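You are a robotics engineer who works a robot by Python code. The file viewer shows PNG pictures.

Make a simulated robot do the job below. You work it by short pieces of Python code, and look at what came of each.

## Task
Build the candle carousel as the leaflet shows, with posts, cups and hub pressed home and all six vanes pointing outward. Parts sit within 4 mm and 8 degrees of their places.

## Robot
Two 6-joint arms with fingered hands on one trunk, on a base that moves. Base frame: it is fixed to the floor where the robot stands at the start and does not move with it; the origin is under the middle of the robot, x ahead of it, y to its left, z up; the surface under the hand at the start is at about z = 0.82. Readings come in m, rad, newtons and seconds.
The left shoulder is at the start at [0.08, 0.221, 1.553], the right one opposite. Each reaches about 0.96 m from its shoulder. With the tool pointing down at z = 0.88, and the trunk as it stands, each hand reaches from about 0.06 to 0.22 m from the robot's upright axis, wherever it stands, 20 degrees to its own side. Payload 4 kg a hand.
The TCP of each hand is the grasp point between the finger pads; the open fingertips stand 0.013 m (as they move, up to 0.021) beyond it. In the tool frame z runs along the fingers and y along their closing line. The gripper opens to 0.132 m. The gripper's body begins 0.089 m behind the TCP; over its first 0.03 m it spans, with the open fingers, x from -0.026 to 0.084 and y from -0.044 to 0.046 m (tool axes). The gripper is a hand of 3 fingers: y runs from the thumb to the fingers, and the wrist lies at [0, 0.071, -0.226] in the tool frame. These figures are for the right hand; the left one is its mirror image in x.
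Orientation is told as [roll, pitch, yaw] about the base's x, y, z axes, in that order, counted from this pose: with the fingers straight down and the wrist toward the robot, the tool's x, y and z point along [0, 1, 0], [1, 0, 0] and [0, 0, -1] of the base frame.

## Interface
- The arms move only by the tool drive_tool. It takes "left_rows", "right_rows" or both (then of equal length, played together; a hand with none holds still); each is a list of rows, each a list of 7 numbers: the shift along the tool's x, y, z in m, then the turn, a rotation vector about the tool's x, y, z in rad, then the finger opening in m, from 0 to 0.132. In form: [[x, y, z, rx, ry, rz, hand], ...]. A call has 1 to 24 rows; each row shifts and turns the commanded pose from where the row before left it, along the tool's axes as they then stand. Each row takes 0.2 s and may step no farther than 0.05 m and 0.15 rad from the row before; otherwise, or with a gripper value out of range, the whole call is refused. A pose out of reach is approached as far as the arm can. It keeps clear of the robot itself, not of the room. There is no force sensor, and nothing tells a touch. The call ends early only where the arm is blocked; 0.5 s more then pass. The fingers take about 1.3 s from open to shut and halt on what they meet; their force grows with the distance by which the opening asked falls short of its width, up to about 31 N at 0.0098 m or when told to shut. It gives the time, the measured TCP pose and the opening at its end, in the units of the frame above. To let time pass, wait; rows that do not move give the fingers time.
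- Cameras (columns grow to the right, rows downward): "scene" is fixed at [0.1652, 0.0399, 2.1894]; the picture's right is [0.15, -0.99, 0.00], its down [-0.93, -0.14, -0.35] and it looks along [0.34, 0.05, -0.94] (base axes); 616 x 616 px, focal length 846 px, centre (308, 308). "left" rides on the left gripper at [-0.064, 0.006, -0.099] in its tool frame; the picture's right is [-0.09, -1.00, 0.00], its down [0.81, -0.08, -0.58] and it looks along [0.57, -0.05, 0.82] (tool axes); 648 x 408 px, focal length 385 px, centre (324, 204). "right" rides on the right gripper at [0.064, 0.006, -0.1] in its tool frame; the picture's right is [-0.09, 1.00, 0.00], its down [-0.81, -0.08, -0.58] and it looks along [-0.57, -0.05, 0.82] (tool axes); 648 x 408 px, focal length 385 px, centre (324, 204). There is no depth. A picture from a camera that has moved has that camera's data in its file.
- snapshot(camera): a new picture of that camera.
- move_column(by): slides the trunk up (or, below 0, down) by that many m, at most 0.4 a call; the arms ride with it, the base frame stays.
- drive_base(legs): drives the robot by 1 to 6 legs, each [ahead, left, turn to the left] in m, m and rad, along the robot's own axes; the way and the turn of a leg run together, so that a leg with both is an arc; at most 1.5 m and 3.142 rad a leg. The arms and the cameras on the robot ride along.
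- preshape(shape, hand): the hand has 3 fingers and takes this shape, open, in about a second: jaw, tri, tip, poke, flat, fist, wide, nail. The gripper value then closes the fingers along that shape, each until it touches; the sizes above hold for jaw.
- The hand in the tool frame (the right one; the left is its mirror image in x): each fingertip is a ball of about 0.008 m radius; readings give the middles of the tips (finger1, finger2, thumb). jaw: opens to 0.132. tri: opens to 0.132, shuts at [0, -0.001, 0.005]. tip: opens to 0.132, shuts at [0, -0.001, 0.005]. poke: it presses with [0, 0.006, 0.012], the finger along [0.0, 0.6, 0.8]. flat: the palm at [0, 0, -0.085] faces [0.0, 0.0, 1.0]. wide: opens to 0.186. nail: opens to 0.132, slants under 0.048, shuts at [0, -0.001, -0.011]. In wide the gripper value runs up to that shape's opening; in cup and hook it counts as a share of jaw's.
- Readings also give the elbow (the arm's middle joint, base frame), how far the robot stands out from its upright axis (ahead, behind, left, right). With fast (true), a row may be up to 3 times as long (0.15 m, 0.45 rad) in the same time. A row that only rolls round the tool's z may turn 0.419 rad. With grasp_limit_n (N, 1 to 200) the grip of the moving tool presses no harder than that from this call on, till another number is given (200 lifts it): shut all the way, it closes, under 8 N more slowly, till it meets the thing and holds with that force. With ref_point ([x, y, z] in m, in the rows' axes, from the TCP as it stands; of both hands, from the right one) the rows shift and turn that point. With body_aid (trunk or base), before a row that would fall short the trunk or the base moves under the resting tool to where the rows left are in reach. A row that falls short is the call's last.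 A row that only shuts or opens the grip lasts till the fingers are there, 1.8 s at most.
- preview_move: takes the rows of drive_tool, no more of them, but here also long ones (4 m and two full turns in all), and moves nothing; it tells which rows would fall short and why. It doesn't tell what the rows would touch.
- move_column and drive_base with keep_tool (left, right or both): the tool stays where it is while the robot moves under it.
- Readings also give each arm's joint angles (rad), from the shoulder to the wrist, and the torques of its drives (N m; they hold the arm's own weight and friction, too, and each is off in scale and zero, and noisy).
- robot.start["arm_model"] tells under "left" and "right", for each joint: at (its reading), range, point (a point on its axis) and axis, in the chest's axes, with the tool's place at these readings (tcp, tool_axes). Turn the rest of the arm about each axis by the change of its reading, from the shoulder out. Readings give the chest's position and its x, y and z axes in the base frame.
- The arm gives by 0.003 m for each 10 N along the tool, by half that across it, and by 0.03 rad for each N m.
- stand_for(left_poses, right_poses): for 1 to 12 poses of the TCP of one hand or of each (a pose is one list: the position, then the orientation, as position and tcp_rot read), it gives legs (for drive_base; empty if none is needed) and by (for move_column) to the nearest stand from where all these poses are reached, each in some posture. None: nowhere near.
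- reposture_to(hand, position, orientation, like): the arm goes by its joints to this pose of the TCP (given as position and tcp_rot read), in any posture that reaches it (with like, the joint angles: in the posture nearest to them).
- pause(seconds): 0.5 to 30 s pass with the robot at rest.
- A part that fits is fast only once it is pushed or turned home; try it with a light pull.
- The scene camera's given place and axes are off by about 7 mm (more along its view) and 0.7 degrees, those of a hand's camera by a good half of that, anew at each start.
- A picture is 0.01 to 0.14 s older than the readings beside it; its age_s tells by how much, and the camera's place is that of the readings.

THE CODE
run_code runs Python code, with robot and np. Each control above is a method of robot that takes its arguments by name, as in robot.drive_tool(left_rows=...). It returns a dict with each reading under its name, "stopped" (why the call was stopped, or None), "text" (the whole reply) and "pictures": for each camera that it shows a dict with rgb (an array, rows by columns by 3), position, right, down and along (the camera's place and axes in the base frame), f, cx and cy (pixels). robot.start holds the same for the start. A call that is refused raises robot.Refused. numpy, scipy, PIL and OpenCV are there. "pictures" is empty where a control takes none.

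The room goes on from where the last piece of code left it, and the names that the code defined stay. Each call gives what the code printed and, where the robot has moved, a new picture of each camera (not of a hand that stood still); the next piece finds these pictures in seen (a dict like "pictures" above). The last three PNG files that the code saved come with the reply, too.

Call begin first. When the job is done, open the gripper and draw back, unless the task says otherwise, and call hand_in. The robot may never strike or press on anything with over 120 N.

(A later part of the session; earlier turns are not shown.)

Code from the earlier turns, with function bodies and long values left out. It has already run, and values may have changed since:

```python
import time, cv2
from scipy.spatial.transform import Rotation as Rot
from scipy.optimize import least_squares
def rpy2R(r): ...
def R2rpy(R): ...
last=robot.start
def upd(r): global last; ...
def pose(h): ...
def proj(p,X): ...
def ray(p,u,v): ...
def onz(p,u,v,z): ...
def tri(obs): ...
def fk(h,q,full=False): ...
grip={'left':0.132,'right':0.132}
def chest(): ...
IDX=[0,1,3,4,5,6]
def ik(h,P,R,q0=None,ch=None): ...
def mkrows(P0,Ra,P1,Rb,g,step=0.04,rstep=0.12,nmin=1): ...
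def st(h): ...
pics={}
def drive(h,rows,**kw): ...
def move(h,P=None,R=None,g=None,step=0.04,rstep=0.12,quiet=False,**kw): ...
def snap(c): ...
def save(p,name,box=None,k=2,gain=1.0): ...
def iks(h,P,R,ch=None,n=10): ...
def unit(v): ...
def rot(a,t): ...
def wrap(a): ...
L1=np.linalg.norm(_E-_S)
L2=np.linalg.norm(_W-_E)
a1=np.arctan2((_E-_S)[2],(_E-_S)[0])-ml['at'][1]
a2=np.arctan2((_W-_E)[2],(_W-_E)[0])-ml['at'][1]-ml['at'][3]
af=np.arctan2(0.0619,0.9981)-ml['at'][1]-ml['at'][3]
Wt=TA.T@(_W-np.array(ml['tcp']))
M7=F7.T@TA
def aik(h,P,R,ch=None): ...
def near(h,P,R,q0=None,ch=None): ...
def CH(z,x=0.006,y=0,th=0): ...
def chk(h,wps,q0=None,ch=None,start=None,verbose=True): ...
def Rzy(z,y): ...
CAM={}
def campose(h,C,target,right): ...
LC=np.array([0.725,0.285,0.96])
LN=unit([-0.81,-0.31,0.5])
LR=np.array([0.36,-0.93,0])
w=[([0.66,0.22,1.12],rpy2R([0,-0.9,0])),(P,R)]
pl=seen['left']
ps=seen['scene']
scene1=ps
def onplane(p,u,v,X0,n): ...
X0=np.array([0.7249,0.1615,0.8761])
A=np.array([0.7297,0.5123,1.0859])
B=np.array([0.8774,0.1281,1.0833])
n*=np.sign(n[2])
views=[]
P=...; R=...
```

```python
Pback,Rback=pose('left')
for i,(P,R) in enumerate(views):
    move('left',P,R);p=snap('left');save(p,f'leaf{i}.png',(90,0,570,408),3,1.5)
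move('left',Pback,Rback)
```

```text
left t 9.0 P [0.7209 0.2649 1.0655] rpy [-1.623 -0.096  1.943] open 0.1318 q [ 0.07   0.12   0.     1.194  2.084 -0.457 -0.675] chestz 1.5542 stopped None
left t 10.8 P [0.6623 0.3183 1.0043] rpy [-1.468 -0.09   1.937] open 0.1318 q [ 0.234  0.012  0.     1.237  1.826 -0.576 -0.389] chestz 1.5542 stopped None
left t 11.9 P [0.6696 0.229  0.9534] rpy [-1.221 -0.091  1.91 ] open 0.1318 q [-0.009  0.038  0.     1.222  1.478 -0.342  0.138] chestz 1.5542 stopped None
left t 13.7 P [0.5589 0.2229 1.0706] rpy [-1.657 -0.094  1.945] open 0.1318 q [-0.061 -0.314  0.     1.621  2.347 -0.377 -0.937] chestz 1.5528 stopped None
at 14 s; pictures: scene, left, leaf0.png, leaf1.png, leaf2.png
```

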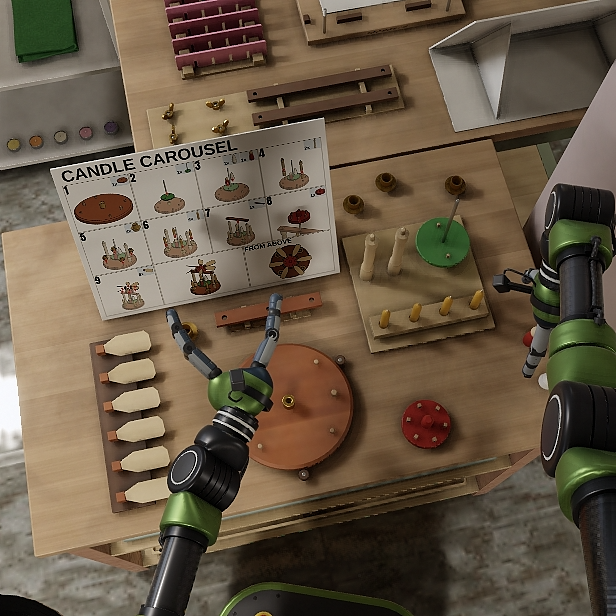

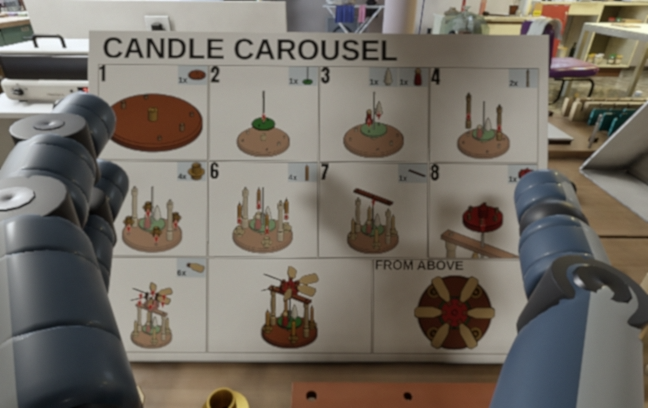

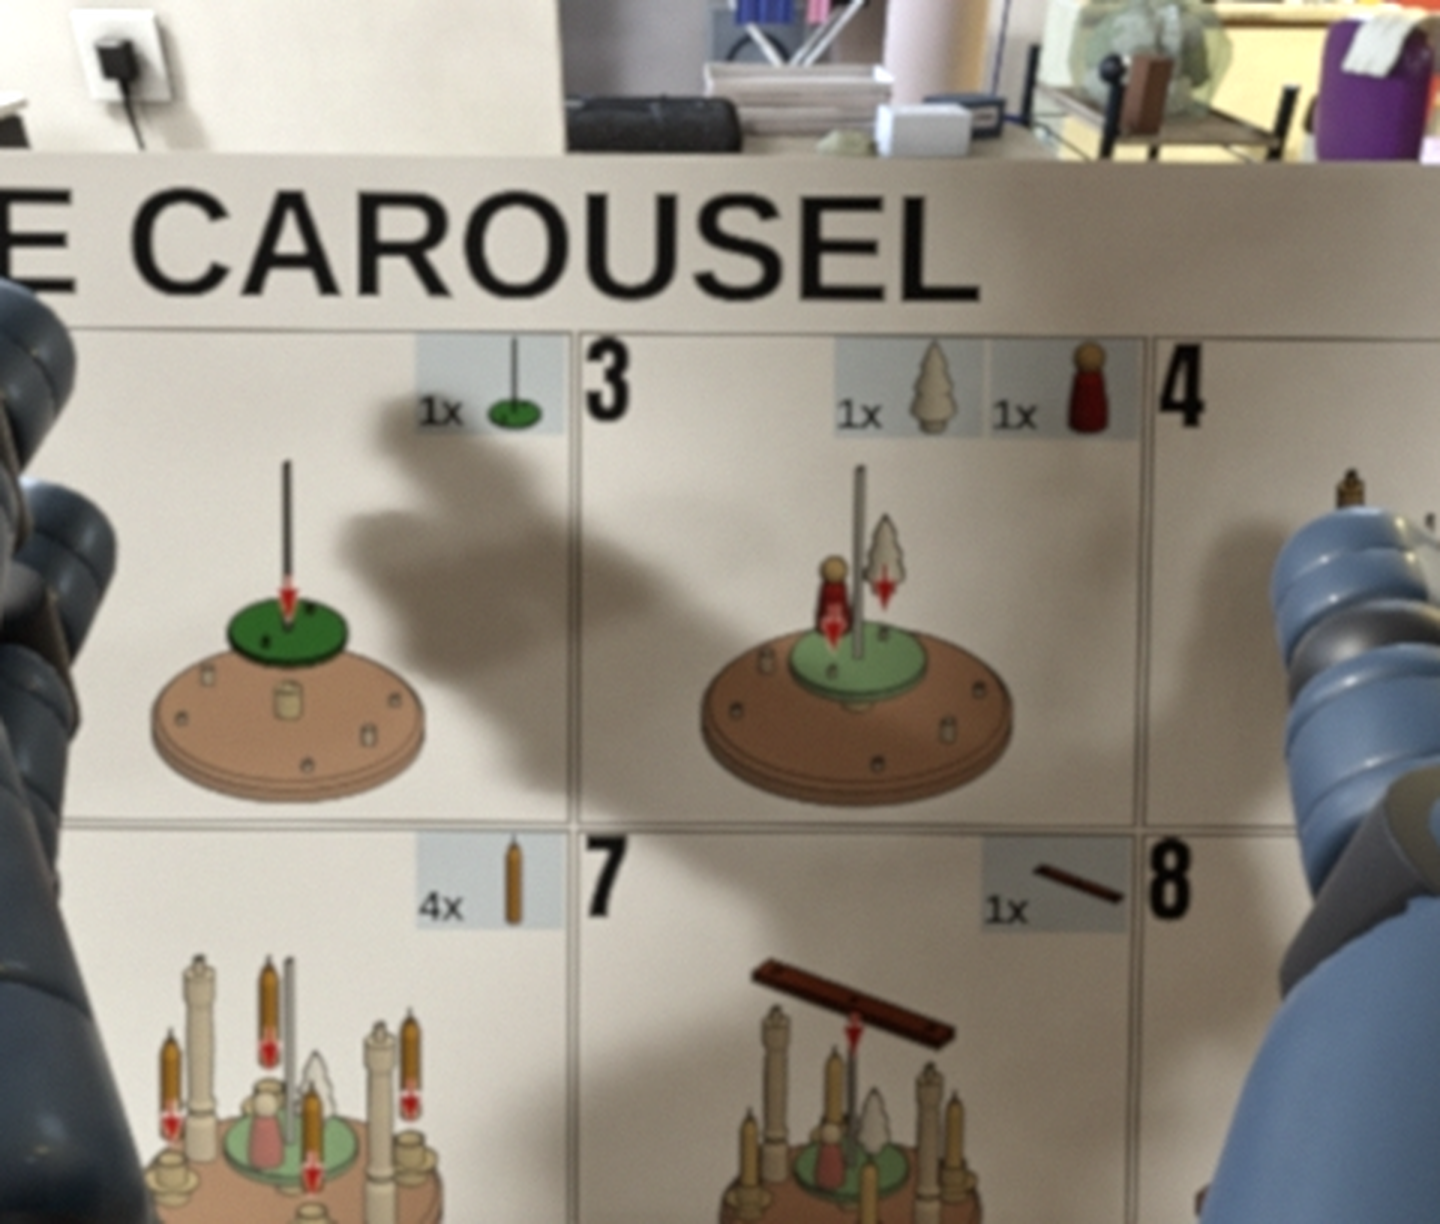

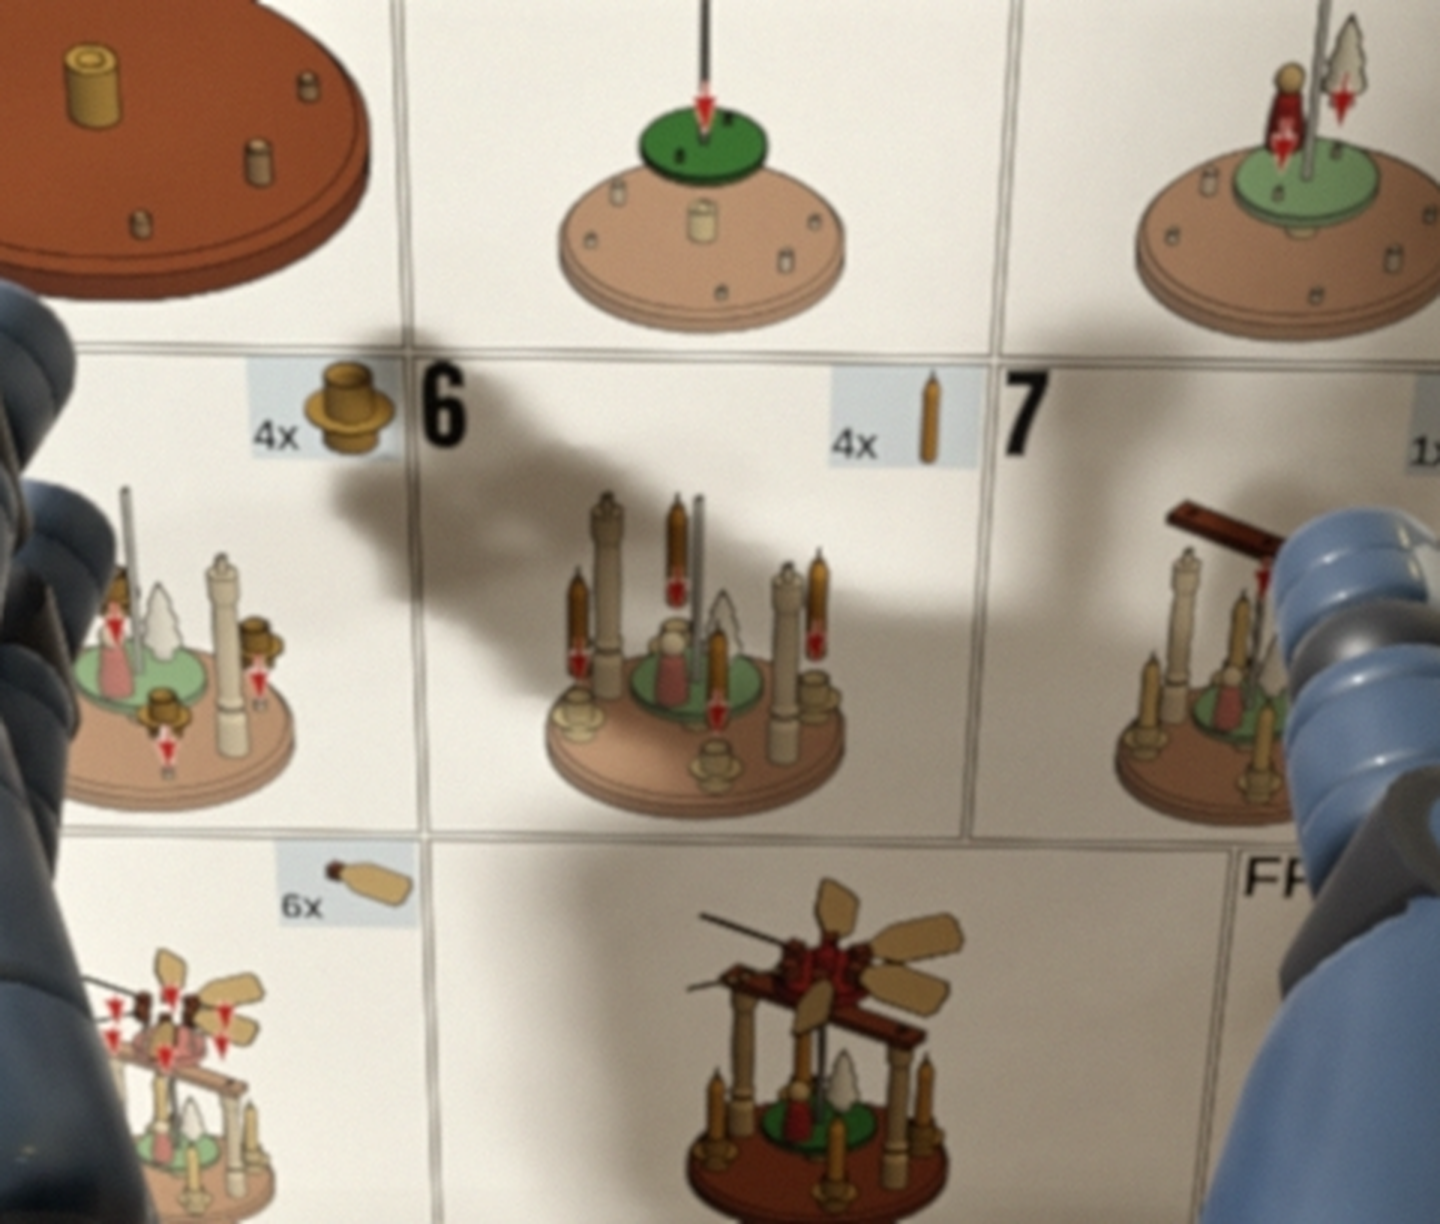

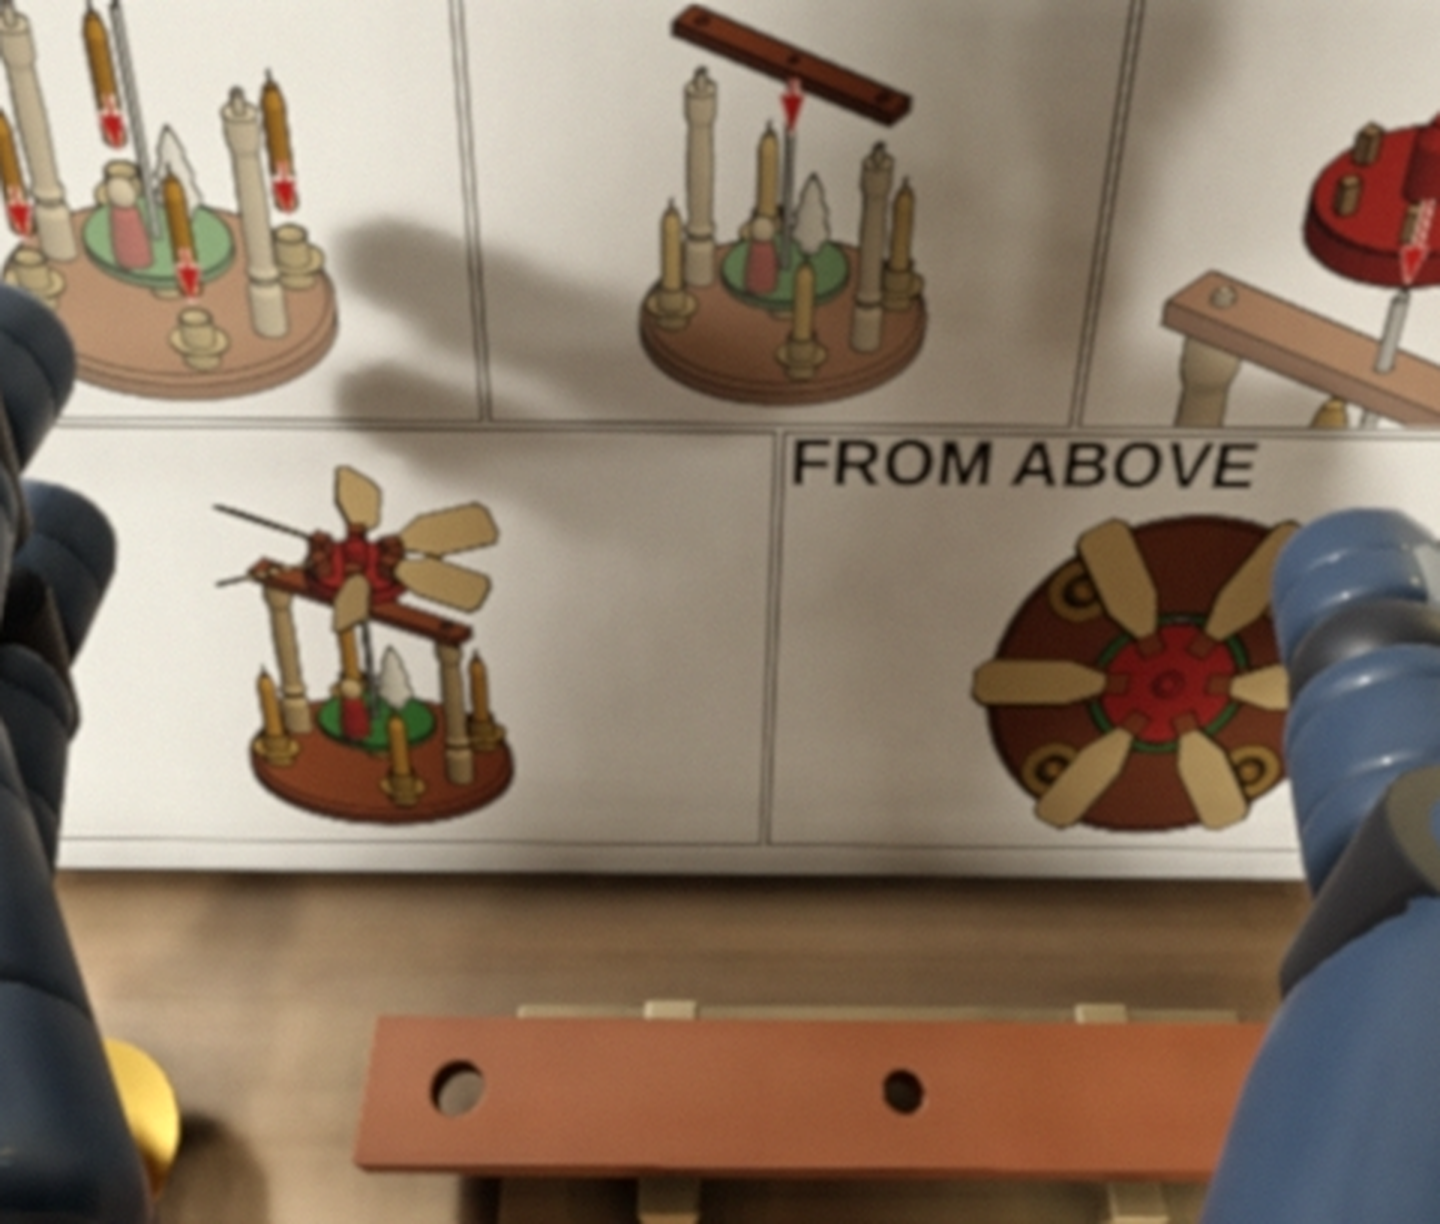

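```python
LOG=[]
def snap(c):
    r=robot.snapshot(camera=c); upd(r); p=dict(r['pictures'][c]); p['cam']=c
    for h in('left','right'): p[h+'_pose']=pose(h)
    p['id']=len(LOG);LOG.append(p); pics[c]=p; return p
CMD={h:pose(h) for h in('left','right')}
r=robot.snapshot(camera='left');print(r.keys());print(r['text'])
Lup=np.cross(n,LR);Lup=unit(Lup*np.sign(Lup[2]));print(Lup)
LCen=onplane(pl,322,200,X0,n);print(LCen)
def leafview(h,dist,az,el,roll,du=0,dv=0):
    T=LCen+LR*du+Lup*dv
    d=Rot.from_rotvec(Lup*az).apply(Rot.from_rotvec(-unit(LR)*el).apply(n))
    rt=Rot.from_rotvec(d*roll).apply(LR)
    return campose(h,T+dist*d,T,rt)
V=[leafview('left',*a) for a in((.28,0,.1,0),(.28,-.4,.1,0),(.26,-.3,.3,.6),(.26,0,.3,1.2),(.26,0,.3,1.9),(.26,.3,.2,1.2),(.28,.4,.1,.5),(.3,.3,0,0),(.26,0,.5,0),(.26,0,.3,-.6))]
for P,R in V:
    print(P,R2rpy(R),'wrist',P+R@Wt,'clear',min((P+R@np.array([0,y,0.013])-X0)@n for y in(-.08,.08)))
chk('left',V)
```

```text
dict_keys(['stopped', 'text', 'taken', 'pictures'])
taken
[0.4957 0.1919 0.847 ]
[0.7294 0.2925 0.9585]
[0.6133 0.2494 1.0618] [-1.5203 -0.0949  1.9375] wrist [0.3781 0.2334 1.0798] clear 0.1447138115799693
[0.6013 0.3116 1.0546] [-1.5511  0.1477  1.6219] wrist [0.3724 0.3706 1.0486] clear 0.10842444952219876
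[0.6356 0.3037 1.0635] [-1.1399  0.4854  2.2387] wrist [0.4087 0.2603 1.1139] clear 0.11142088717466653
[0.6416 0.2647 1.0656] [-0.9524  0.5766  2.9697] wrist [0.4815 0.1059 1.1367] clear 0.09837038395094146
[0.6393 0.2624 1.0631] [-0.4062  0.6302 -2.4581] wrist [0.5566 0.0801 1.1889] clear 0.09944535440595417
[0.6507 0.2241 1.0538] [-1.225  0.55   3.026] wrist [0.5266 0.0248 1.082 ] clear 0.09640657867410214
[0.643  0.1962 1.0547] [-1.563   0.0712  2.5503] wrist [0.4585 0.0483 1.0515] clear 0.10426289371942753
[0.6138 0.1921 1.0555] [-1.6427 -0.2522  2.2055] wrist [0.3896 0.1171 1.0574] clear 0.13576559061419038
[0.669  0.271  1.0844] [-1.1188 -0.0863  1.9007] wrist [0.4569 0.2639 1.1887] clear 0.10738218529106221
[0.6482 0.2592 1.0692] [-1.2129 -0.4667  1.428 ] wrist [0.443  0.3166 1.1716] clear 0.11055967146550615
wp [0.6133 0.2494 1.0618] q [ 0.0425 -0.1837  1.5763  1.7521 -0.3738 -0.2732] margin 0.97 min 0.57 jump 0.05
wp [0.6013 0.3116 1.0546] q [ 0.4709 -0.0761  1.3758  1.7855 -1.1571 -0.2073] margin 0.85 min 0.57 jump 0.05
wp [0.6356 0.3037 1.0635] q [ 0.1195 -0.1192  1.6174  1.9035 -0.2672  0.2979] margin 0.95 min 0.57 jump 0.05
wp [0.6416 0.2647 1.0656] q [-0.277   0.1053  1.4365  1.5727  0.7792  0.8364] margin 1.13 min -0.02 jump 2.48
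wp [0.6393 0.2624 1.0631] q [-0.2856  0.3194  1.3019  1.7833  1.2983  1.1309] margin 0.71 min -0.02 jump 2.48
wp [0.6507 0.2241 1.0538] q [-0.4114  0.3723  0.9022  1.3073  1.169   1.007 ] margin 0.84 min -0.02 jump 2.48
wp [0.643  0.1962 1.0547] q [-0.4249  0.1711  1.0943  1.1815  0.7776  0.5463] margin 1.06 min -0.02 jump 2.48
wp [0.6138 0.1921 1.0555] q [-0.3205 -0.0908  1.4187  1.1133  0.2898  0.2627] margin 1.06 min -0.02 jump 2.48
wp [0.669  0.271  1.0844] q [ 0.1138 -0.0054  1.717   0.7341 -0.7358  1.0016] margin 0.85 min -0.19 jump 2.92
wp [0.6482 0.2592 1.0692] q [ 0.2573 -0.0164  1.6795  0.8845 -1.123   0.2647] margin 0.88 min -0.19 jump 2.92
at 14 s; pictures: none, as the robot has not moved
```

```python
V=[leafview('left',*a) for a in((.28,0,.1,0),(.28,-.4,.1,0),(.26,-.35,.3,.5),(.22,-.5,.5,.6),(.26,0,.5,0),(.26,0,.3,-.6),(.26,-.1,.3,-1.2),(.3,.3,.3,-.7),(.22,0,.2,-.2,-.05,0.02))]
for P,R in V:
    print(P,R2rpy(R),'wrist',P+R@Wt,'clear',min((P+R@np.array([0,y,0.013])-X0)@n for y in(-.08,.08)))
if chk('left',V)>0.1:
    LV=[]
    for P,R in V:
        move('left',P,R,quiet=True);a=pose('left');upd(robot.pause(seconds=0.5));p=snap('left');LV.append(p)
        Pm,Rm=pose('left')
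        Rc=np.array([p['right'],p['down'],p['along']]).T
        print('err',(Pm-P)*1e3,Rot.from_matrix(R.T@Rm).as_rotvec()*1e3,'settle',(Pm-a[0])*1e3,'cam',Rm.T@(p['position']-Pm)*1e3,Rot.from_matrix(Rm.T@Rc@CAM['left'][1].T).as_rotvec()*1e3)
```

```text
[0.6133 0.2494 1.0618] [-1.5203 -0.0949  1.9375] wrist [0.3781 0.2334 1.0798] clear 0.1447138115799693
[0.6013 0.3116 1.0546] [-1.5511  0.1477  1.6219] wrist [0.3724 0.3706 1.0486] clear 0.10842444952219876
[0.6355 0.31   1.0626] [-1.1742  0.4676  2.1194] wrist [0.4045 0.2889 1.1085] clear 0.1028715368412007
[0.6787 0.3231 1.0407] [-0.8309  0.524   2.3078] wrist [0.463  0.3128 1.1371] clear 0.06112056728534732
[0.669  0.271  1.0844] [-1.1188 -0.0863  1.9007] wrist [0.4569 0.2639 1.1887] clear 0.10738218529106221
[0.6482 0.2592 1.0692] [-1.2129 -0.4667  1.428 ] wrist [0.443  0.3166 1.1716] clear 0.11055967146550615
[0.6434 0.2686 1.068 ] [-0.9503 -0.6982  0.7624] wrist [0.4948 0.3805 1.2139] clear 0.10250091061909673
[0.649  0.2041 1.0948] [-1.019  -0.7002  1.4304] wrist [0.4556 0.2091 1.2308] clear 0.14825802884336967
[0.6565 0.3185 1.0494] [-1.4076 -0.2384  1.7879] wrist [0.4261 0.3292 1.1017] clear 0.08596646947909252
wp [0.6133 0.2494 1.0618] q [ 0.0425 -0.1837  1.5763  1.7521 -0.3738 -0.2732] margin 0.97 min 0.57 jump 0.05
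wp [0.6013 0.3116 1.0546] q [ 0.4709 -0.0761  1.3758  1.7855 -1.1571 -0.2073] margin 0.85 min 0.57 jump 0.05
wp [0.6355 0.31   1.0626] q [ 0.2061 -0.115   1.5973  1.8103 -0.457   0.3501] margin 0.97 min 0.57 jump 0.05
wp [0.6787 0.3231 1.0407] q [ 0.235   0.0401  1.5152  1.322  -0.4738  1.0868] margin 1.05 min 0.57 jump 0.05
wp [0.669  0.271  1.0844] q [ 0.1138 -0.0054  1.717   0.7341 -0.7358  1.0016] margin 0.85 min 0.57 jump 0.05
wp [0.6482 0.2592 1.0692] q [ 0.2573 -0.0164  1.6795  0.8845 -1.123   0.2647] margin 0.88 min 0.57 jump 0.05
wp [0.6434 0.2686 1.068 ] q [ 0.3666  0.1721  1.577   0.7177 -1.656  -0.1439] margin 0.35 min 0.35 jump 0.05
wp [0.649  0.2041 1.0948] q [-0.0304 -0.0045  1.839   0.339  -1.1456  0.7412] margin 0.73 min 0.35 jump 0.05
wp [0.6565 0.3185 1.0494] q [ 0.3022 -0.0281  1.4872  1.2853 -0.7549  0.0516] margin 1.08 min 0.35 jump 0.06
err [ 0.9299 -2.037  -0.8554] [-2.5658 -0.4273  2.0228] settle [ 0.4 -0.1 -0.2] cam [-64.9427   5.0452 -99.9974] [ 0.9815  3.4245 -0.6514]
err [ 2.0995  0.1798 -1.9704] [-0.9434  3.9542 -5.2722] settle [0.2 0.1 0.1] cam [ -65.2497    6.3128 -101.7543] [-0.7163  2.2232  1.1401]
err [-2.5235 -1.6405  2.6   ] [ 5.4712 -6.4455  4.0117] settle [-0.1  0.1  0.1] cam [ -65.033     7.7196 -100.4804] [0.0417 3.4559 0.8323]
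err [2.0895 2.0358 1.5687] [-2.5614  3.2744 -6.4418] settle [ 0.4  0.  -0.1] cam [ -62.9919    6.7951 -100.9359] [-1.3374  2.9249  4.0329]
err [-2.5978  0.661  -1.8792] [2.5678 2.5236 0.883 ] settle [0.1 0.1 0.2] cam [ -65.0213    4.9068 -100.0385] [-1.5817  2.152   0.4869]
err [ 0.0737 -1.5389  0.3759] [1.1623 0.0503 7.1262] settle [-0.3 -0.1  0. ] cam [ -63.1932    7.2746 -100.9266] [-1.7145  4.4423 -0.1691]
err [ 0.3277 -0.834  -2.1775] [-2.1132  3.5705 -1.7497] settle [ 0.2 -0.1 -0.1] cam [ -65.2755    7.3472 -101.5729] [ 0.7084  1.4401 -1.1002]
err [-0.1882 -0.7284  1.5296] [-1.6209 -3.2558 -1.2149] settle [ 0.6 -0.9 -0.9] cam [ -63.6755    6.3334 -101.3854] [-1.5062  2.5984  1.6066]
err [-0.9858  0.6117 -0.194 ] [-1.2998  2.828   1.4014] settle [ 0.   0.  -0.2] cam [ -63.8582    7.2863 -100.3742] [-0.5789  1.3931 -0.9423]
at 34 s; pictures: scene, left
```

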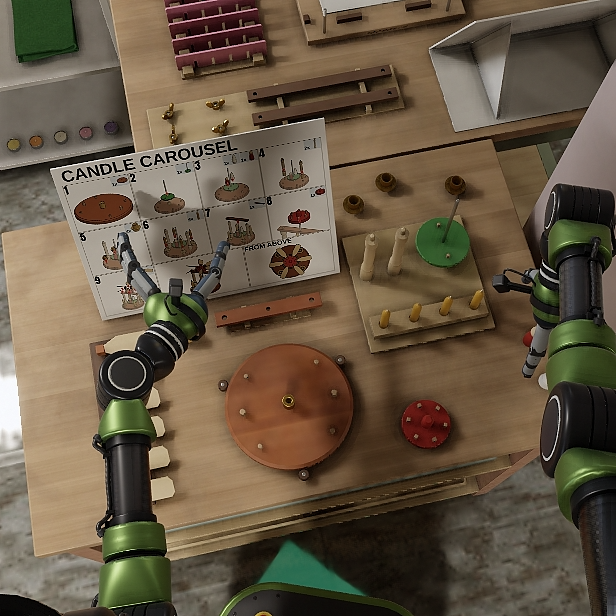

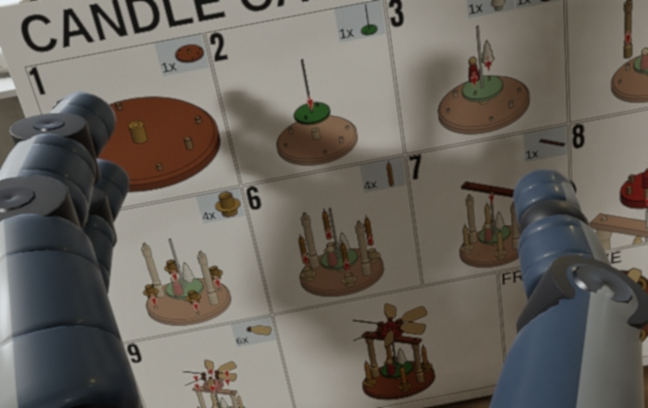

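```python
CAL={c:np.zeros(11) for c in('left','right','scene')}  # t(3) rv(3) df dcx dcy k1 k2
def cam(p,x=None):
    x=CAL[p['cam']] if x is None else x
    Rc=np.array([p['right'],p['down'],p['along']]).T
    U,_,Vt=np.linalg.svd(Rc);Rc=U@Vt
    C=p['position']+Rc@x[:3];Rc=Rc@Rot.from_rotvec(x[3:6]).as_matrix()
    if 'dp' in p: C=C+p['dp'][:3];Rc=Rot.from_rotvec(p['dp'][3:]).as_matrix()@Rc
    return C,Rc,p['f']*(1+x[6]),p['cx']-.5+x[7],p['cy']-.5+x[8],x[9],x[10]
def proj(p,X,x=None):
    C,Rc,f,cx,cy,k1,k2=cam(p,x);d=(np.asarray(X,float)-C)@Rc
    a=d[...,:2]/d[...,2:3];r2=np.minimum((a*a).sum(-1,keepdims=True),1.6)
    return a*(1+k1*r2+k2*r2*r2)*f+np.array([cx,cy])
def ray(p,u,v,x=None):
    C,Rc,f,cx,cy,k1,k2=cam(p,x);b=np.stack([(np.asarray(u,float)-cx)/f,(np.asarray(v,float)-cy)/f],-1);a=b.copy()
    for i in range(15):
        r2=(a*a).sum(-1,keepdims=True);a=b/(1+k1*r2+k2*r2*r2)
    d=np.concatenate([a,np.ones_like(a[...,:1])],-1)@Rc.T
    return d/np.linalg.norm(d,axis=-1,keepdims=True)
def onz(p,u,v,z):
    C=cam(p)[0];d=ray(p,u,v);return C+d*(z-C[2])/d[...,2:3]
def tri(obs):
    A=np.zeros((3,3));b=np.zeros(3)
    for p,u,v in obs:
        d=ray(p,u,v);M=np.eye(3)-np.outer(d,d);A+=M;b+=M@cam(p)[0]
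    X=np.linalg.solve(A,b)
    X=least_squares(lambda X:np.concatenate([proj(p,X)-[u,v] for p,u,v in obs]),X,x_scale=1e-3).x
    return X,[np.round(proj(p,X)-[u,v],1).tolist() for p,u,v in obs]
def fingermask(c):
    m=np.ones((408,648),np.uint8)*255
    a=np.array([[0,100],[50,95],[80,82],[120,100],[135,170],[125,230],[135,340],[165,408],[0,408]]);b=np.array([[505,185],[540,160],[585,180],[620,250],[648,260],[648,408],[478,408],[512,290]])
    if c=='right': a=np.c_[648-a[:,0],a[:,1]];b=np.c_[648-b[:,0],b[:,1]]
    cv2.fillPoly(m,[a,b],0);return m
def rectify(p,O,ex,ey,w,h,res,mask=None):
    u,v=np.meshgrid((np.arange(w)-(w-1)/2)*res,(np.arange(h)-(h-1)/2)*res)
    uv=proj(p,O+u[...,None]*ex+v[...,None]*ey).astype(np.float32)
    im=cv2.remap(p['rgb'],uv[...,0],uv[...,1],cv2.INTER_CUBIC)
    if mask is None: return im
    return im,cv2.remap(mask,uv[...,0],uv[...,1],cv2.INTER_NEAREST)
def prep(im):
    g=np.log(cv2.cvtColor(im,cv2.COLOR_RGB2GRAY).astype(np.float32)+8);return cv2.GaussianBlur(g,(0,0),1.2)-cv2.GaussianBlur(g,(0,0),8)
def subpk(c):
    _,mx,_,(x,y)=cv2.minMaxLoc(c)
    if x in(0,c.shape[1]-1) or y in(0,c.shape[0]-1): return None
    dx=.5*(c[y,x-1]-c[y,x+1])/(c[y,x-1]-2*c[y,x]+c[y,x+1]);dy=.5*(c[y-1,x]-c[y+1,x])/(c[y-1,x]-2*c[y,x]+c[y+1,x])
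    return x+dx,y+dy,mx
def planematch(ps_,ref,O,ex,ey,w,h,res,S=20,T=14,pts=None,thr=.85):
    im,mk=rectify(ref,O,ex,ey,w,h,res,fingermask(ref['cam']));g0=prep(im)
    if pts is None:
        mk2=cv2.erode(mk,np.ones((2*T+5,2*T+5),np.uint8),borderValue=0)
        pts=cv2.goodFeaturesToTrack(g0,160,.02,16,mask=mk2,blockSize=9)[:,0].astype(int)
    obs=[]
    for i,p in enumerate(ps_):
        im,mk=rectify(p,O,ex,ey,w,h,res,fingermask(p['cam']));g=np.pad(prep(im),S+T);mk=cv2.erode(mk,np.ones((2*T+5,2*T+5),np.uint8),borderValue=0)
        for j,(x,y) in enumerate(pts):
            c=cv2.matchTemplate(g[y:y+2*(S+T)+1,x:x+2*(S+T)+1],g0[y-T:y+T+1,x-T:x+T+1],cv2.TM_CCOEFF_NORMED);k=subpk(c)
            if k is None or k[2]<thr: continue
            xx,yy=x+k[0]-S,y+k[1]-S
            if not(0<=xx<w-1 and 0<=yy<h-1) or mk[int(yy),int(xx)]==0: continue
            obs.append((i,j,*proj(p,O+(xx-(w-1)/2)*res*ex+(yy-(h-1)/2)*res*ey)))
    return np.array(obs),(pts-[(w-1)/2,(h-1)/2])*res
from scipy.sparse import lil_matrix
ey=-Lup;ex=unit(np.cross(n,ey));ex*=np.sign(ex@LR);O=LCen.copy()
def leafBA(ps_,obs,uv,O,ex,ey,sp=(1e-6,1e-6),cams=('left',)):
    I=obs[:,0].astype(int);J=obs[:,1].astype(int);N=len(ps_);M=len(uv);nn=np.cross(ex,ey);K=11*len(cams)
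    def un(x): return {c:x[11*i:11*i+11] for i,c in enumerate(cams)},x[K:K+3],x[K+3:K+3+6*N].reshape(N,6),x[K+3+6*N:].reshape(M,2)
    def f(x):
        c,pl,dp,w=un(x);X=O+w[:,:1]*ex+w[:,1:]*ey+(pl[0]+pl[1]*w[:,:1]+pl[2]*w[:,1:])*nn;r=np.zeros((len(I),2))
        for i,p in enumerate(ps_):
            q=dict(p);q['dp']=dp[i]*np.repeat(sp,3);k=I==i;r[k]=proj(q,X[J[k]],c[p['cam']])-obs[k,2:]
        return np.r_[r.ravel()/.3,dp.ravel(),np.concatenate([c[k]/[.005,.005,.005,.01,.01,.01,.02,3,3,.2,.1] for k in cams]),(w-uv).ravel()/.02]
    x0=np.r_[np.concatenate([CAL[c] for c in cams]),np.zeros(3+6*N),uv.ravel()]
    s=least_squares(f,x0,loss='soft_l1',f_scale=2,x_scale='jac',max_nfev=25)
    c,pl,dp,w=un(s.x);r=s.fun[:2*len(I)]*.3
    cov=np.linalg.inv(s.jac.T@s.jac)
    print('med',np.median(np.abs(r)),'n',len(I),'plane',pl)
    for i,k in enumerate(cams): print(k,c[k],'\n sd',np.sqrt(np.diag(cov))[11*i:11*i+11])
    return c,pl,dp*np.repeat(sp,3),w
t=time.time()
obs,uv=planematch(LV,LV[0],O,ex,ey,800,560,.0005,S=24)
print(np.bincount(obs[:,0].astype(int)))
c,pl_,dp,w=leafBA(LV,obs,uv,O,ex,ey)
c,pl_,dp,w=leafBA(LV,obs,uv,O,ex,ey,(.001,.002));print(dp*1e3,time.time()-t)
```

```text
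[159 129 116  82 122 103 113 112  92]
med 0.49265011791177926 n 1028 plane [0.0114 0.0008 0.0364]
left [ 0.0007  0.001  -0.0043 -0.0017  0.0006 -0.0062 -0.0075 -0.3093 -0.467  -0.0184  0.004 ] 
 sd [0.0001 0.0001 0.0003 0.0008 0.0008 0.0005 0.0011 0.317  0.3678 0.0035 0.0036]
med 0.05161582805749277 n 1028 plane [ 0.0104 -0.002   0.0377]
left [ 0.0001  0.0023 -0.0005  0.0015  0.0044 -0.008   0.0026  0.0424  0.2708  0.0003  0.0015] 
 sd [0.0007 0.0008 0.0025 0.0015 0.0015 0.0027 0.0023 0.3201 0.4136 0.0039 0.0036]
[[-0.2759  1.3812 -0.5545 -0.1088 -0.5413  0.3239]
 [ 0.8457 -0.2477 -0.0931  0.3059  0.006  -1.7784]
 [ 0.7043 -0.8526  0.0975 -0.319   0.8243  0.34  ]
 [-0.6122  0.1912  0.8066 -0.3154 -0.4435  0.824 ]
 [-0.814   0.6215  0.3012  1.1202  0.1824 -0.0855]
 [ 0.0473 -1.0467  0.7497  0.128  -0.511  -0.0875]
 [ 0.0376  1.0964 -0.4395  0.9478 -0.2053  0.0815]
 [ 1.1589  0.645  -0.1531 -0.1801 -0.2025  0.2093]
 [-0.3326 -1.6829  0.3971 -1.247   0.0808 -0.2967]] 48.847047328948975
at 34 s; pictures: none, as the robot has not moved
```

```python
CAL['left']=np.array([0.0001,0.0023,-0.0005,0.0015,0.0044,-0.008,0,0,0,0,0])
NOM={'left':np.array([-0.0643,0.0064,-0.1004]),'right':np.array([0.0643,0.0064,-0.1004])}
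for p in LOG: pass
CMD={h:pose(h) for h in('left','right')}
CMD['left']=V[-1]
def move(h,P=None,R=None,g=None,step=0.04,rstep=0.12,quiet=False,check=True,**kw):
    P0,Ra=CMD[h]
    P=P0 if P is None else np.array(P,float)
    if R is None: R=Ra
    elif np.shape(R)==(3,): R=rpy2R(R)
    if check:
        m=chk(h,[(P,R)],start=CMD[h],verbose=False)
        if m<-0.03: chk(h,[(P,R)],start=CMD[h]);raise Exception('joint limit %.2f'%m)
    if g is not None: grip[h]=g
    r=drive(h,mkrows(P0,Ra,P,R,grip[h],step,rstep),**kw);CMD[h]=(P,R)
    bad=r['stopped'] or 'out of reach' in r['text']
    if bad:
        print(r['text']);CMD[h]=pose(h);raise Exception('move fell short')
    if not quiet: st(h)
    return r
def st(h):
    P,R=pose(h);Pc,Rc=CMD[h]
    print(h,'t',last['time_s'],'P',P,'err mm',np.round((P-Pc)*1e3,1),'mrad',np.round(Rot.from_matrix(R@Rc.T).as_rotvec()*1e3),'open',last[h+'_opening'],'q',np.round(np.array(last[h+'_joint angles'])[IDX],2),'cz',last['chest position'][2])
def rel(h,d,**kw): return move(h,CMD[h][0]+np.array(d),**kw)
def drive(h,rows,**kw):
    for i in range(0,len(rows),24):
        r=upd(robot.drive_tool(**{h+'_rows':rows[i:i+24]},**kw))
        if r['stopped'] or 'out of reach' in r['text']: break
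    return r
def DN(yaw,tilt=0):
    # tool down at yaw (deg), tilted about its own y by tilt (deg)
    return rpy2R([0,0,np.radians(yaw)])@rot([0,1,0],np.radians(tilt))
s0=dict(robot.start['pictures']['right']);s0['cam']='right';sc=dict(scene1);sc['cam']='scene'
print(tri([(s0,380,126),(sc,536,330)]),onz(s0,276,155,.83),onz(s0,374,100,.83),onz(s0,216,233,.82),onz(s0,648,55,.82))
print('pillar',onz(sc,523,228,0),onz(sc,560,160,0.9),onz(sc,600,100,1.2),ray(s0,428,148),ray(s0,530,408))
print(DN(-90,30))
chk('right',[([0.6,-0.23,0.99],DN(-60)),([0.55,-0.2,1.02],DN(-90))])
chk('left',[([0.5,0.3,1.08],DN(100,30)),([0.49,0.3,1.0],DN(110,0))])
```

```text
(array([ 0.674 , -0.2695,  0.8531]), [[-0.5, -0.6], [1.5, -1.1]]) [ 0.5997 -0.2965  0.83  ] [ 0.6731 -0.261   0.83  ] [ 0.5318 -0.3739  0.82  ] [ 0.8548 -0.2507  0.82  ]
pillar [ 1.2979 -0.4078  0.    ] [ 0.9727 -0.2787  0.9   ] [ 0.8873 -0.254   1.2   ] [ 0.216  -0.4598 -0.8613] [ 0.3507 -0.8424 -0.4091]
[[ 0.866  0.     0.5  ]
 [ 0.    -1.     0.   ]
 [ 0.5    0.    -0.866]]
wp [ 0.6  -0.23  0.99] q [ 0.1257  0.5136  1.0802  0.5955 -1.9899  1.0587] margin 0.02 min -0.08 jump 0.08
wp [ 0.55 -0.2   1.02] q [ 0.1054  0.2565  1.5564  0.7216 -1.8234  1.65  ] margin 0.18 min -0.08 jump 0.08
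wp [0.5  0.3  1.08] q [ 0.3129  0.4705  1.324   0.8229 -2.2193  1.9998] margin -0.21 min -0.21 jump 0.23
wp [0.49 0.3  1.  ] q [ 0.3594  0.0889  1.7157  0.7137 -1.7564  1.7158] margin 0.25 min -0.21 jump 0.23
at 34 s; pictures: none, as the robot has not moved
```

```python
def G(h,az,tilt=0):
    return DN(az-90,tilt) if h=='right' else DN(az+90,-tilt)
wr=[([0.63,-0.23,0.98],DN(-30)),([0.6,-0.22,0.97],DN(-65)),([0.58,-0.22,0.97],G('right',0,0))]
wl=[([0.55,0.27,1.05],G('left',15,45)),([0.51,0.14,0.97],G('left',20,0))]
chk('right',wr);chk('left',wl)
for P,R in wl: move('left',P,R)
for P,R in wr: move('right',P,R,check=False)
```

```text
wp [ 0.63 -0.23  0.98] q [ 0.0725  0.7522  0.6338  0.3157 -2.0138  0.4942] margin -0.01 min -0.01 jump 0.15
wp [ 0.6  -0.22  0.97] q [ 0.1141  0.4994  1.0449  0.6162 -1.8929  1.1156] margin 0.11 min -0.01 jump 0.15
wp [ 0.58 -0.22  0.97] q [ 0.1384  0.3418  1.2889  0.6984 -1.7063  1.5038] margin 0.3 min -0.01 jump 0.15
wp [0.55 0.27 1.05] q [ 0.249  -0.1945  1.9674  0.7815 -1.127   1.1802] margin 0.6 min 0.6 jump 0.08
wp [0.51 0.14 0.97] q [-0.0355  0.0658  1.6559  0.6437 -1.448   1.9651] margin 0.56 min 0.56 jump 0.08
left t 35.4 P [0.549  0.272  1.0488] err mm [-1.   2.  -1.2] mrad [2. 1. 2.] open 0.1318 q [ 0.26 -0.2   1.98  0.78 -1.13  1.18] cz 1.5528
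left t 37.2 P [0.51   0.1422 0.9701] err mm [0.  2.2 0.1] mrad [3. 0. 0.] open 0.1318 q [-0.03  0.05  1.68  0.64 -1.45  1.96] cz 1.5528
time_s: 38.5
left_position: [0.51, 0.1426, 0.9703]
left_tcp_rot: [-0.002, -0.001, 1.92]
left_opening: 0.1318
left_shape: jaw
left_fingertips: [[-0.0123, 0.0736, 0.0047], [0.0119, 0.0743, 0.0044], [-0.0006, -0.0748, 0.0047]]
left_joint angles: [-0.03, 0.054, 0.0, 1.674, 0.642, -1.452, 1.962]
left_joint torques: [0.4, 8.97, -1.37, 7.86, 0.36, 0.06, 0.23]
left_elbow: [0.1367, 0.2181, 1.1811]
right_position: [0.6391, -0.2298, 0.9824]
right_tcp_rot: [-0.002, 0.004, -0.205]
right_opening: 0.1319
right_shape: jaw
right_fingertips: [[0.0122, 0.0743, 0.0054], [-0.0118, 0.0746, 0.0045], [-0.0002, -0.0746, 0.0044]]
right_joint angles: [0.038, 0.833, 0.0, 0.494, 0.119, -2.018, 0.182]
right_joint torques: [0.02, 23.67, -0.42, 5.75, 0.14, -0.42, -0.05]
right_elbow: [0.3891, -0.2323, 1.3317]
right hand out of reach, approached as far as the arm can: row 3 (row 3: joint 5 at its end (1 is at the shoulder); short by 0.004 m and 0.105 rad)
right joints allow a turn about the tool's z of: [2.793, -3.142]
trunk travel left (down, up): [-0.806, 0.034]
robot x, y, heading: [0.0014, 0.0019, 0.001]
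stands out: [0.766, 0.29, 0.295, 0.295]
chest position: [0.0047, 0.0005, 1.5528]
chest axes: [[1.0, 0.0, -0.003], [0.0, 1.0, 0.0], [0.003, 0.0, 1.0]]
Traceback (most recent call last):
  File "code16", line 8, in <module>
    for P,R in wr: move('right',P,R,check=False)
                   ~~~~^^^^^^^^^^^^^^^^^^^^^^^^^
  File "code15", line 19, in move
    print(r['text']);CMD[h]=pose(h);raise Exception('move fell short')
                                    ^^^^^^^^^^^^^^^^^^^^^^^^^^^^^^^^^^
Exception: move fell short
at 38 s; pictures: scene, right, left
```

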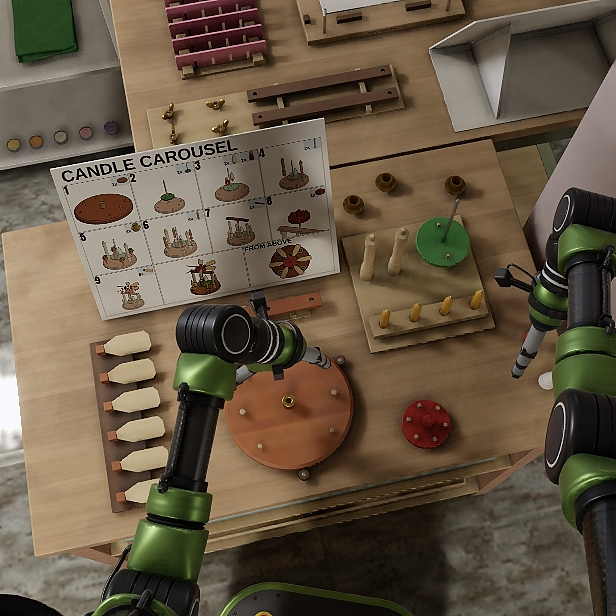

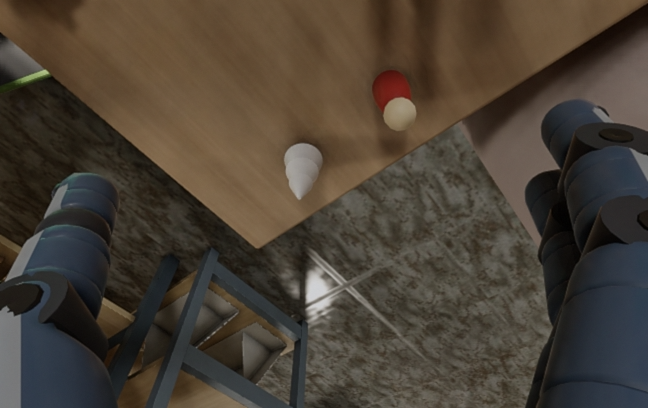

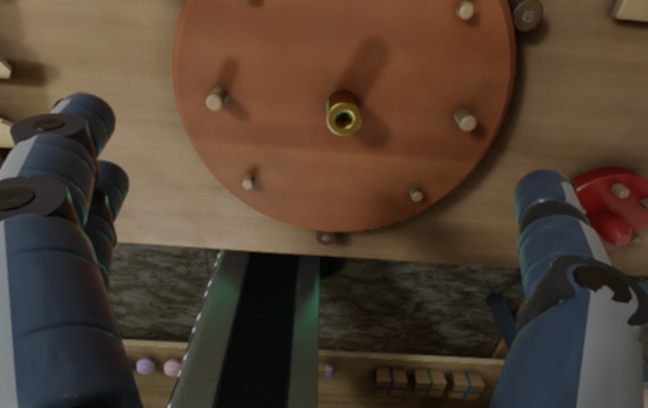

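```python
wr=[([0.64,-0.22,0.98],rot([0,1,0],-0.25)@DN(-12)),([0.6,-0.21,0.97],rot([0,1,0],-0.2)@DN(-65)),([0.60,-0.21,0.96],G('right',0,0))]
chk('right',wr)
for P,R in wr: move('right',P,R,check=False)
```

```text
wp [ 0.64 -0.22  0.98] q [ 0.0249  0.5571  1.0089  0.1361 -2.0035  0.196 ] margin 0.0 min -0.03 jump 0.06
wp [ 0.6  -0.21  0.97] q [ 0.1056  0.3509  1.28    0.6215 -1.7962  1.0556] margin 0.21 min -0.03 jump 0.06
wp [ 0.6  -0.21  0.96] q [ 0.115   0.4042  1.1663  0.6952 -1.6451  1.4829] margin 0.36 min -0.03 jump 0.06
time_s: 39.6
left_position: [0.5099, 0.1425, 0.9704]
left_tcp_rot: [-0.002, -0.001, 1.92]
left_opening: 0.1318
left_shape: jaw
left_fingertips: [[-0.0123, 0.0736, 0.0047], [0.0119, 0.0743, 0.0044], [-0.0006, -0.0748, 0.0047]]
left_joint angles: [-0.03, 0.054, 0.0, 1.674, 0.642, -1.452, 1.962]
left_joint torques: [0.37, 9.11, -1.21, 7.8, 0.35, 0.09, 0.22]
left_elbow: [0.1367, 0.2181, 1.1811]
right_position: [0.6386, -0.2282, 0.9813]
right_tcp_rot: [0.003, -0.006, -0.207]
right_opening: 0.1319
right_shape: jaw
right_fingertips: [[0.0122, 0.0743, 0.0054], [-0.0118, 0.0746, 0.0045], [-0.0002, -0.0746, 0.0044]]
right_joint angles: [0.038, 0.812, 0.0, 0.536, 0.122, -2.025, 0.182]
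right_joint torques: [0.29, 22.58, -0.69, 6.14, 0.02, -0.53, -0.14]
right_elbow: [0.3765, -0.233, 1.3255]
right hand out of reach, approached as far as the arm can: row 1 (row 1: joint 5 at its end (1 is at the shoulder); short by 0.003 m and 0.07 rad)
right joints allow a turn about the tool's z of: [2.793, -3.142]
trunk travel left (down, up): [-0.806, 0.034]
robot x, y, heading: [0.0014, 0.0019, 0.001]
stands out: [0.763, 0.29, 0.294, 0.295]
chest position: [0.0043, 0.0004, 1.5528]
chest axes: [[1.0, 0.0, -0.0029], [0.0, 1.0, 0.0001], [0.0029, -0.0001, 1.0]]
Traceback (most recent call last):
  File "code17", line 4, in <module>
    for P,R in wr: move('right',P,R,check=False)
                   ~~~~^^^^^^^^^^^^^^^^^^^^^^^^^
  File "code15", line 19, in move
    print(r['text']);CMD[h]=pose(h);raise Exception('move fell short')
                                    ^^^^^^^^^^^^^^^^^^^^^^^^^^^^^^^^^^
Exception: move fell short
at 40 s; pictures: scene
```

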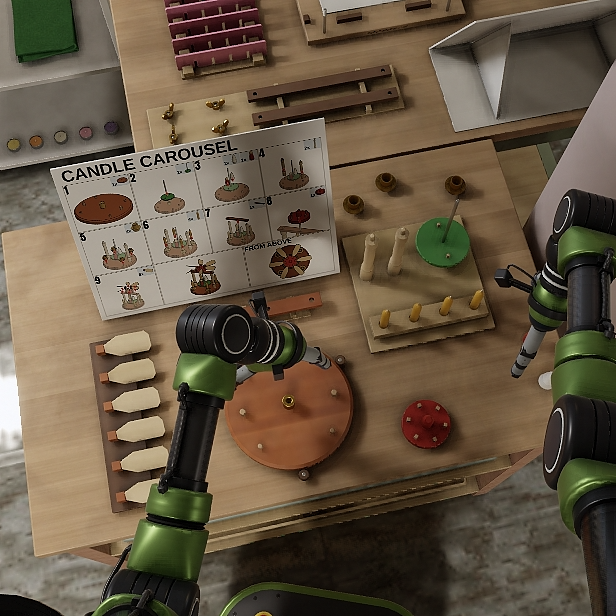

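```python
def afk(h,q,ch=None):
    cp,cR=ch if ch is not None else chest();s=1 if h=='left' else -1
    Z=rot([0,0,1],s*q[0]);t1=q[1]+a1;t2=q[1]+q[2]+a2
    S=np.array([0.0741,s*0.2209,0.0004]);E=S+Z@np.array([np.cos(t1),0,np.sin(t1)])*L1;W=E+Z@np.array([np.cos(t2),0,np.sin(t2)])*L2
    R=Z@rot([0,-1,0],q[1]+q[2]+af)@rot([1,0,0],-s*q[3])@rot([0,1,0],-q[4])@rot([1,0,0],-s*q[5])@M7
    U,_,Vt=np.linalg.svd(cR@R);R=U@Vt
    return cp+cR@W-R@Wt,R,cp+cR@E,cp+cR@W
def path(h,wps,step=0.04,rstep=0.12,quiet=False,**kw):
    rows=[];P0,Ra=CMD[h]
    for P,R in wps:
        P=np.array(P,float);rows+=mkrows(P0,Ra,P,R,grip[h],step,rstep);P0,Ra=P,R
    r=drive(h,rows,**kw);CMD[h]=(P0,Ra)
    if r['stopped'] or 'out of reach' in r['text']:
        print(r['text']);CMD[h]=pose(h);raise Exception('path fell short')
    if not quiet: st(h)
    return r
P,R=pose('right');W=P+R@Wt;R2=rot([0,1,0],-0.15)@R
print(W-R2@Wt)
path('right',[(W-R2@Wt,R2)])
wr=[([0.65,-0.21,0.97],rot([0,1,0],-0.25)@DN(-45)),([0.60,-0.21,0.96],G('right',0,0))]
if chk('right',wr)>0.03: path('right',wr)
```

```text
[ 0.6731 -0.2282  0.9737]
right t 41.3 P [ 0.6712 -0.2312  0.9752] err mm [-1.9 -3.   1.5] mrad [-3. -4.  1.] open 0.1319 q [ 0.04  0.79  0.57  0.12 -1.89  0.17] cz 1.5528
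wp [ 0.65 -0.21  0.97] q [ 0.0698  0.539   0.9956  0.4673 -1.8253  0.7055] margin 0.18 min 0.12 jump 0.04
wp [ 0.6  -0.21  0.96] q [ 0.1148  0.4059  1.1635  0.6951 -1.6442  1.4825] margin 0.36 min 0.12 jump 0.04
right t 44.9 P [ 0.5981 -0.2113  0.9617] err mm [-1.9 -1.3  1.7] mrad [-4.  3.  1.] open 0.1319 q [ 0.12  0.39  1.2   0.69 -1.66  1.49] cz 1.5537
at 45 s; pictures: scene, right
```

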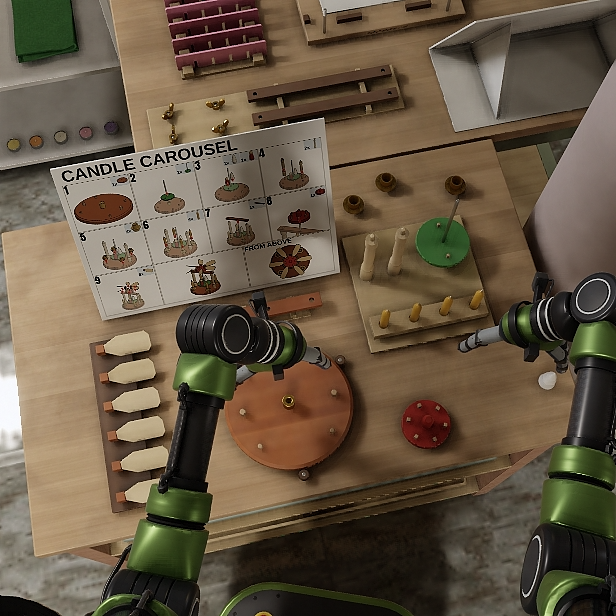

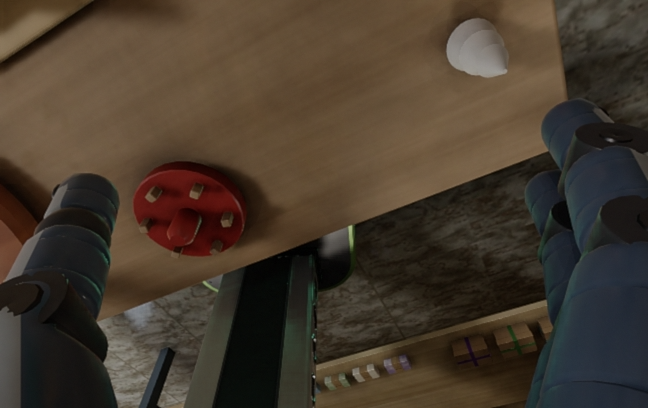

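```python
BC=np.array([0.49,0.122,0.84])
def lookat(h,T,az,el,dist,roll=0):
    # camera looks along azimuth az (deg), el deg below the horizon, picture upright
    a,e=np.radians(az),np.radians(el);d=np.array([np.cos(a)*np.cos(e),np.sin(a)*np.cos(e),-np.sin(e)])
    rt=Rot.from_rotvec(d*np.radians(roll)).apply([np.sin(a),-np.cos(a),0])
    return campose(h,np.array(T)-dist*d,T,rt)
def info(h,W):
    for P,R in W:
        q,m=near(h,P,R);print('P',P,'wrist',P+R@Wt,'q',None if q is None else np.round(q,2),round(m,2))
W=[lookat('left',BC,*a) for a in((20,100,.26),(70,100,.26),(-30,90,.26),(-20,60,.27),(-60,55,.27),(-90,50,.27),(-60,42,.27))]
info('left',W);chk('left',W)
```

```text
P [0.5175 0.1341 0.978 ] wrist [0.4097 0.1696 1.1855] q [-0.15 -0.12  1.83  0.5  -1.11  1.73] 0.74
P [0.4984 0.1509 0.978 ] wrist [0.402  0.0911 1.1855] q [-0.38 -0.09  1.79 -0.35 -1.01  3.  ] 0.0
P [0.4958 0.1209 0.9812] wrist [0.4236 0.2436 1.1699] q [ 0.07 -0.09  1.75  0.85 -1.66  0.74] 0.35
P [0.4242 0.148  0.9737] wrist [0.2587 0.283  1.0753] q [ 0.33 -0.45  1.76  1.22 -1.36  0.03] 0.65
P [0.4506 0.1941 0.967 ] wrist [0.4065 0.4108 1.0506] q [ 0.52  0.06  1.22  0.97 -2.12 -0.42] -0.12
P [0.492  0.2149 0.9594] wrist [0.5621 0.4311 1.0244] q None -9
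P [0.4374 0.217  0.9453] wrist [0.3866 0.4454 0.9796] q [ 0.63  0.2   0.8   0.93 -2.12 -0.81] -0.11
wp [0.5175 0.1341 0.978 ] q [-0.1526 -0.1233  1.8273  0.5011 -1.1135  1.7338] margin 0.74 min 0.57 jump 0.02
wp [0.4984 0.1509 0.978 ] q [-0.3795 -0.0882  1.7921 -0.3469 -1.0141  2.9971] margin 0.0 min 0.0 jump 0.07
wp [0.4958 0.1209 0.9812] q [ 0.0657 -0.0948  1.7538  0.8501 -1.6612  0.7442] margin 0.35 min 0.0 jump 0.15
wp [0.4242 0.148  0.9737] q [ 0.3287 -0.4523  1.7612  1.2213 -1.3553  0.0287] margin 0.65 min 0.0 jump 0.15
wp [0.4506 0.1941 0.967 ] q [ 0.5222  0.0626  1.2243  0.9669 -2.1227 -0.4239] margin -0.12 min -0.12 jump 0.15
unreachable [0.4837 0.2107 0.9609]
at 45 s; pictures: none, as the robot has not moved
```

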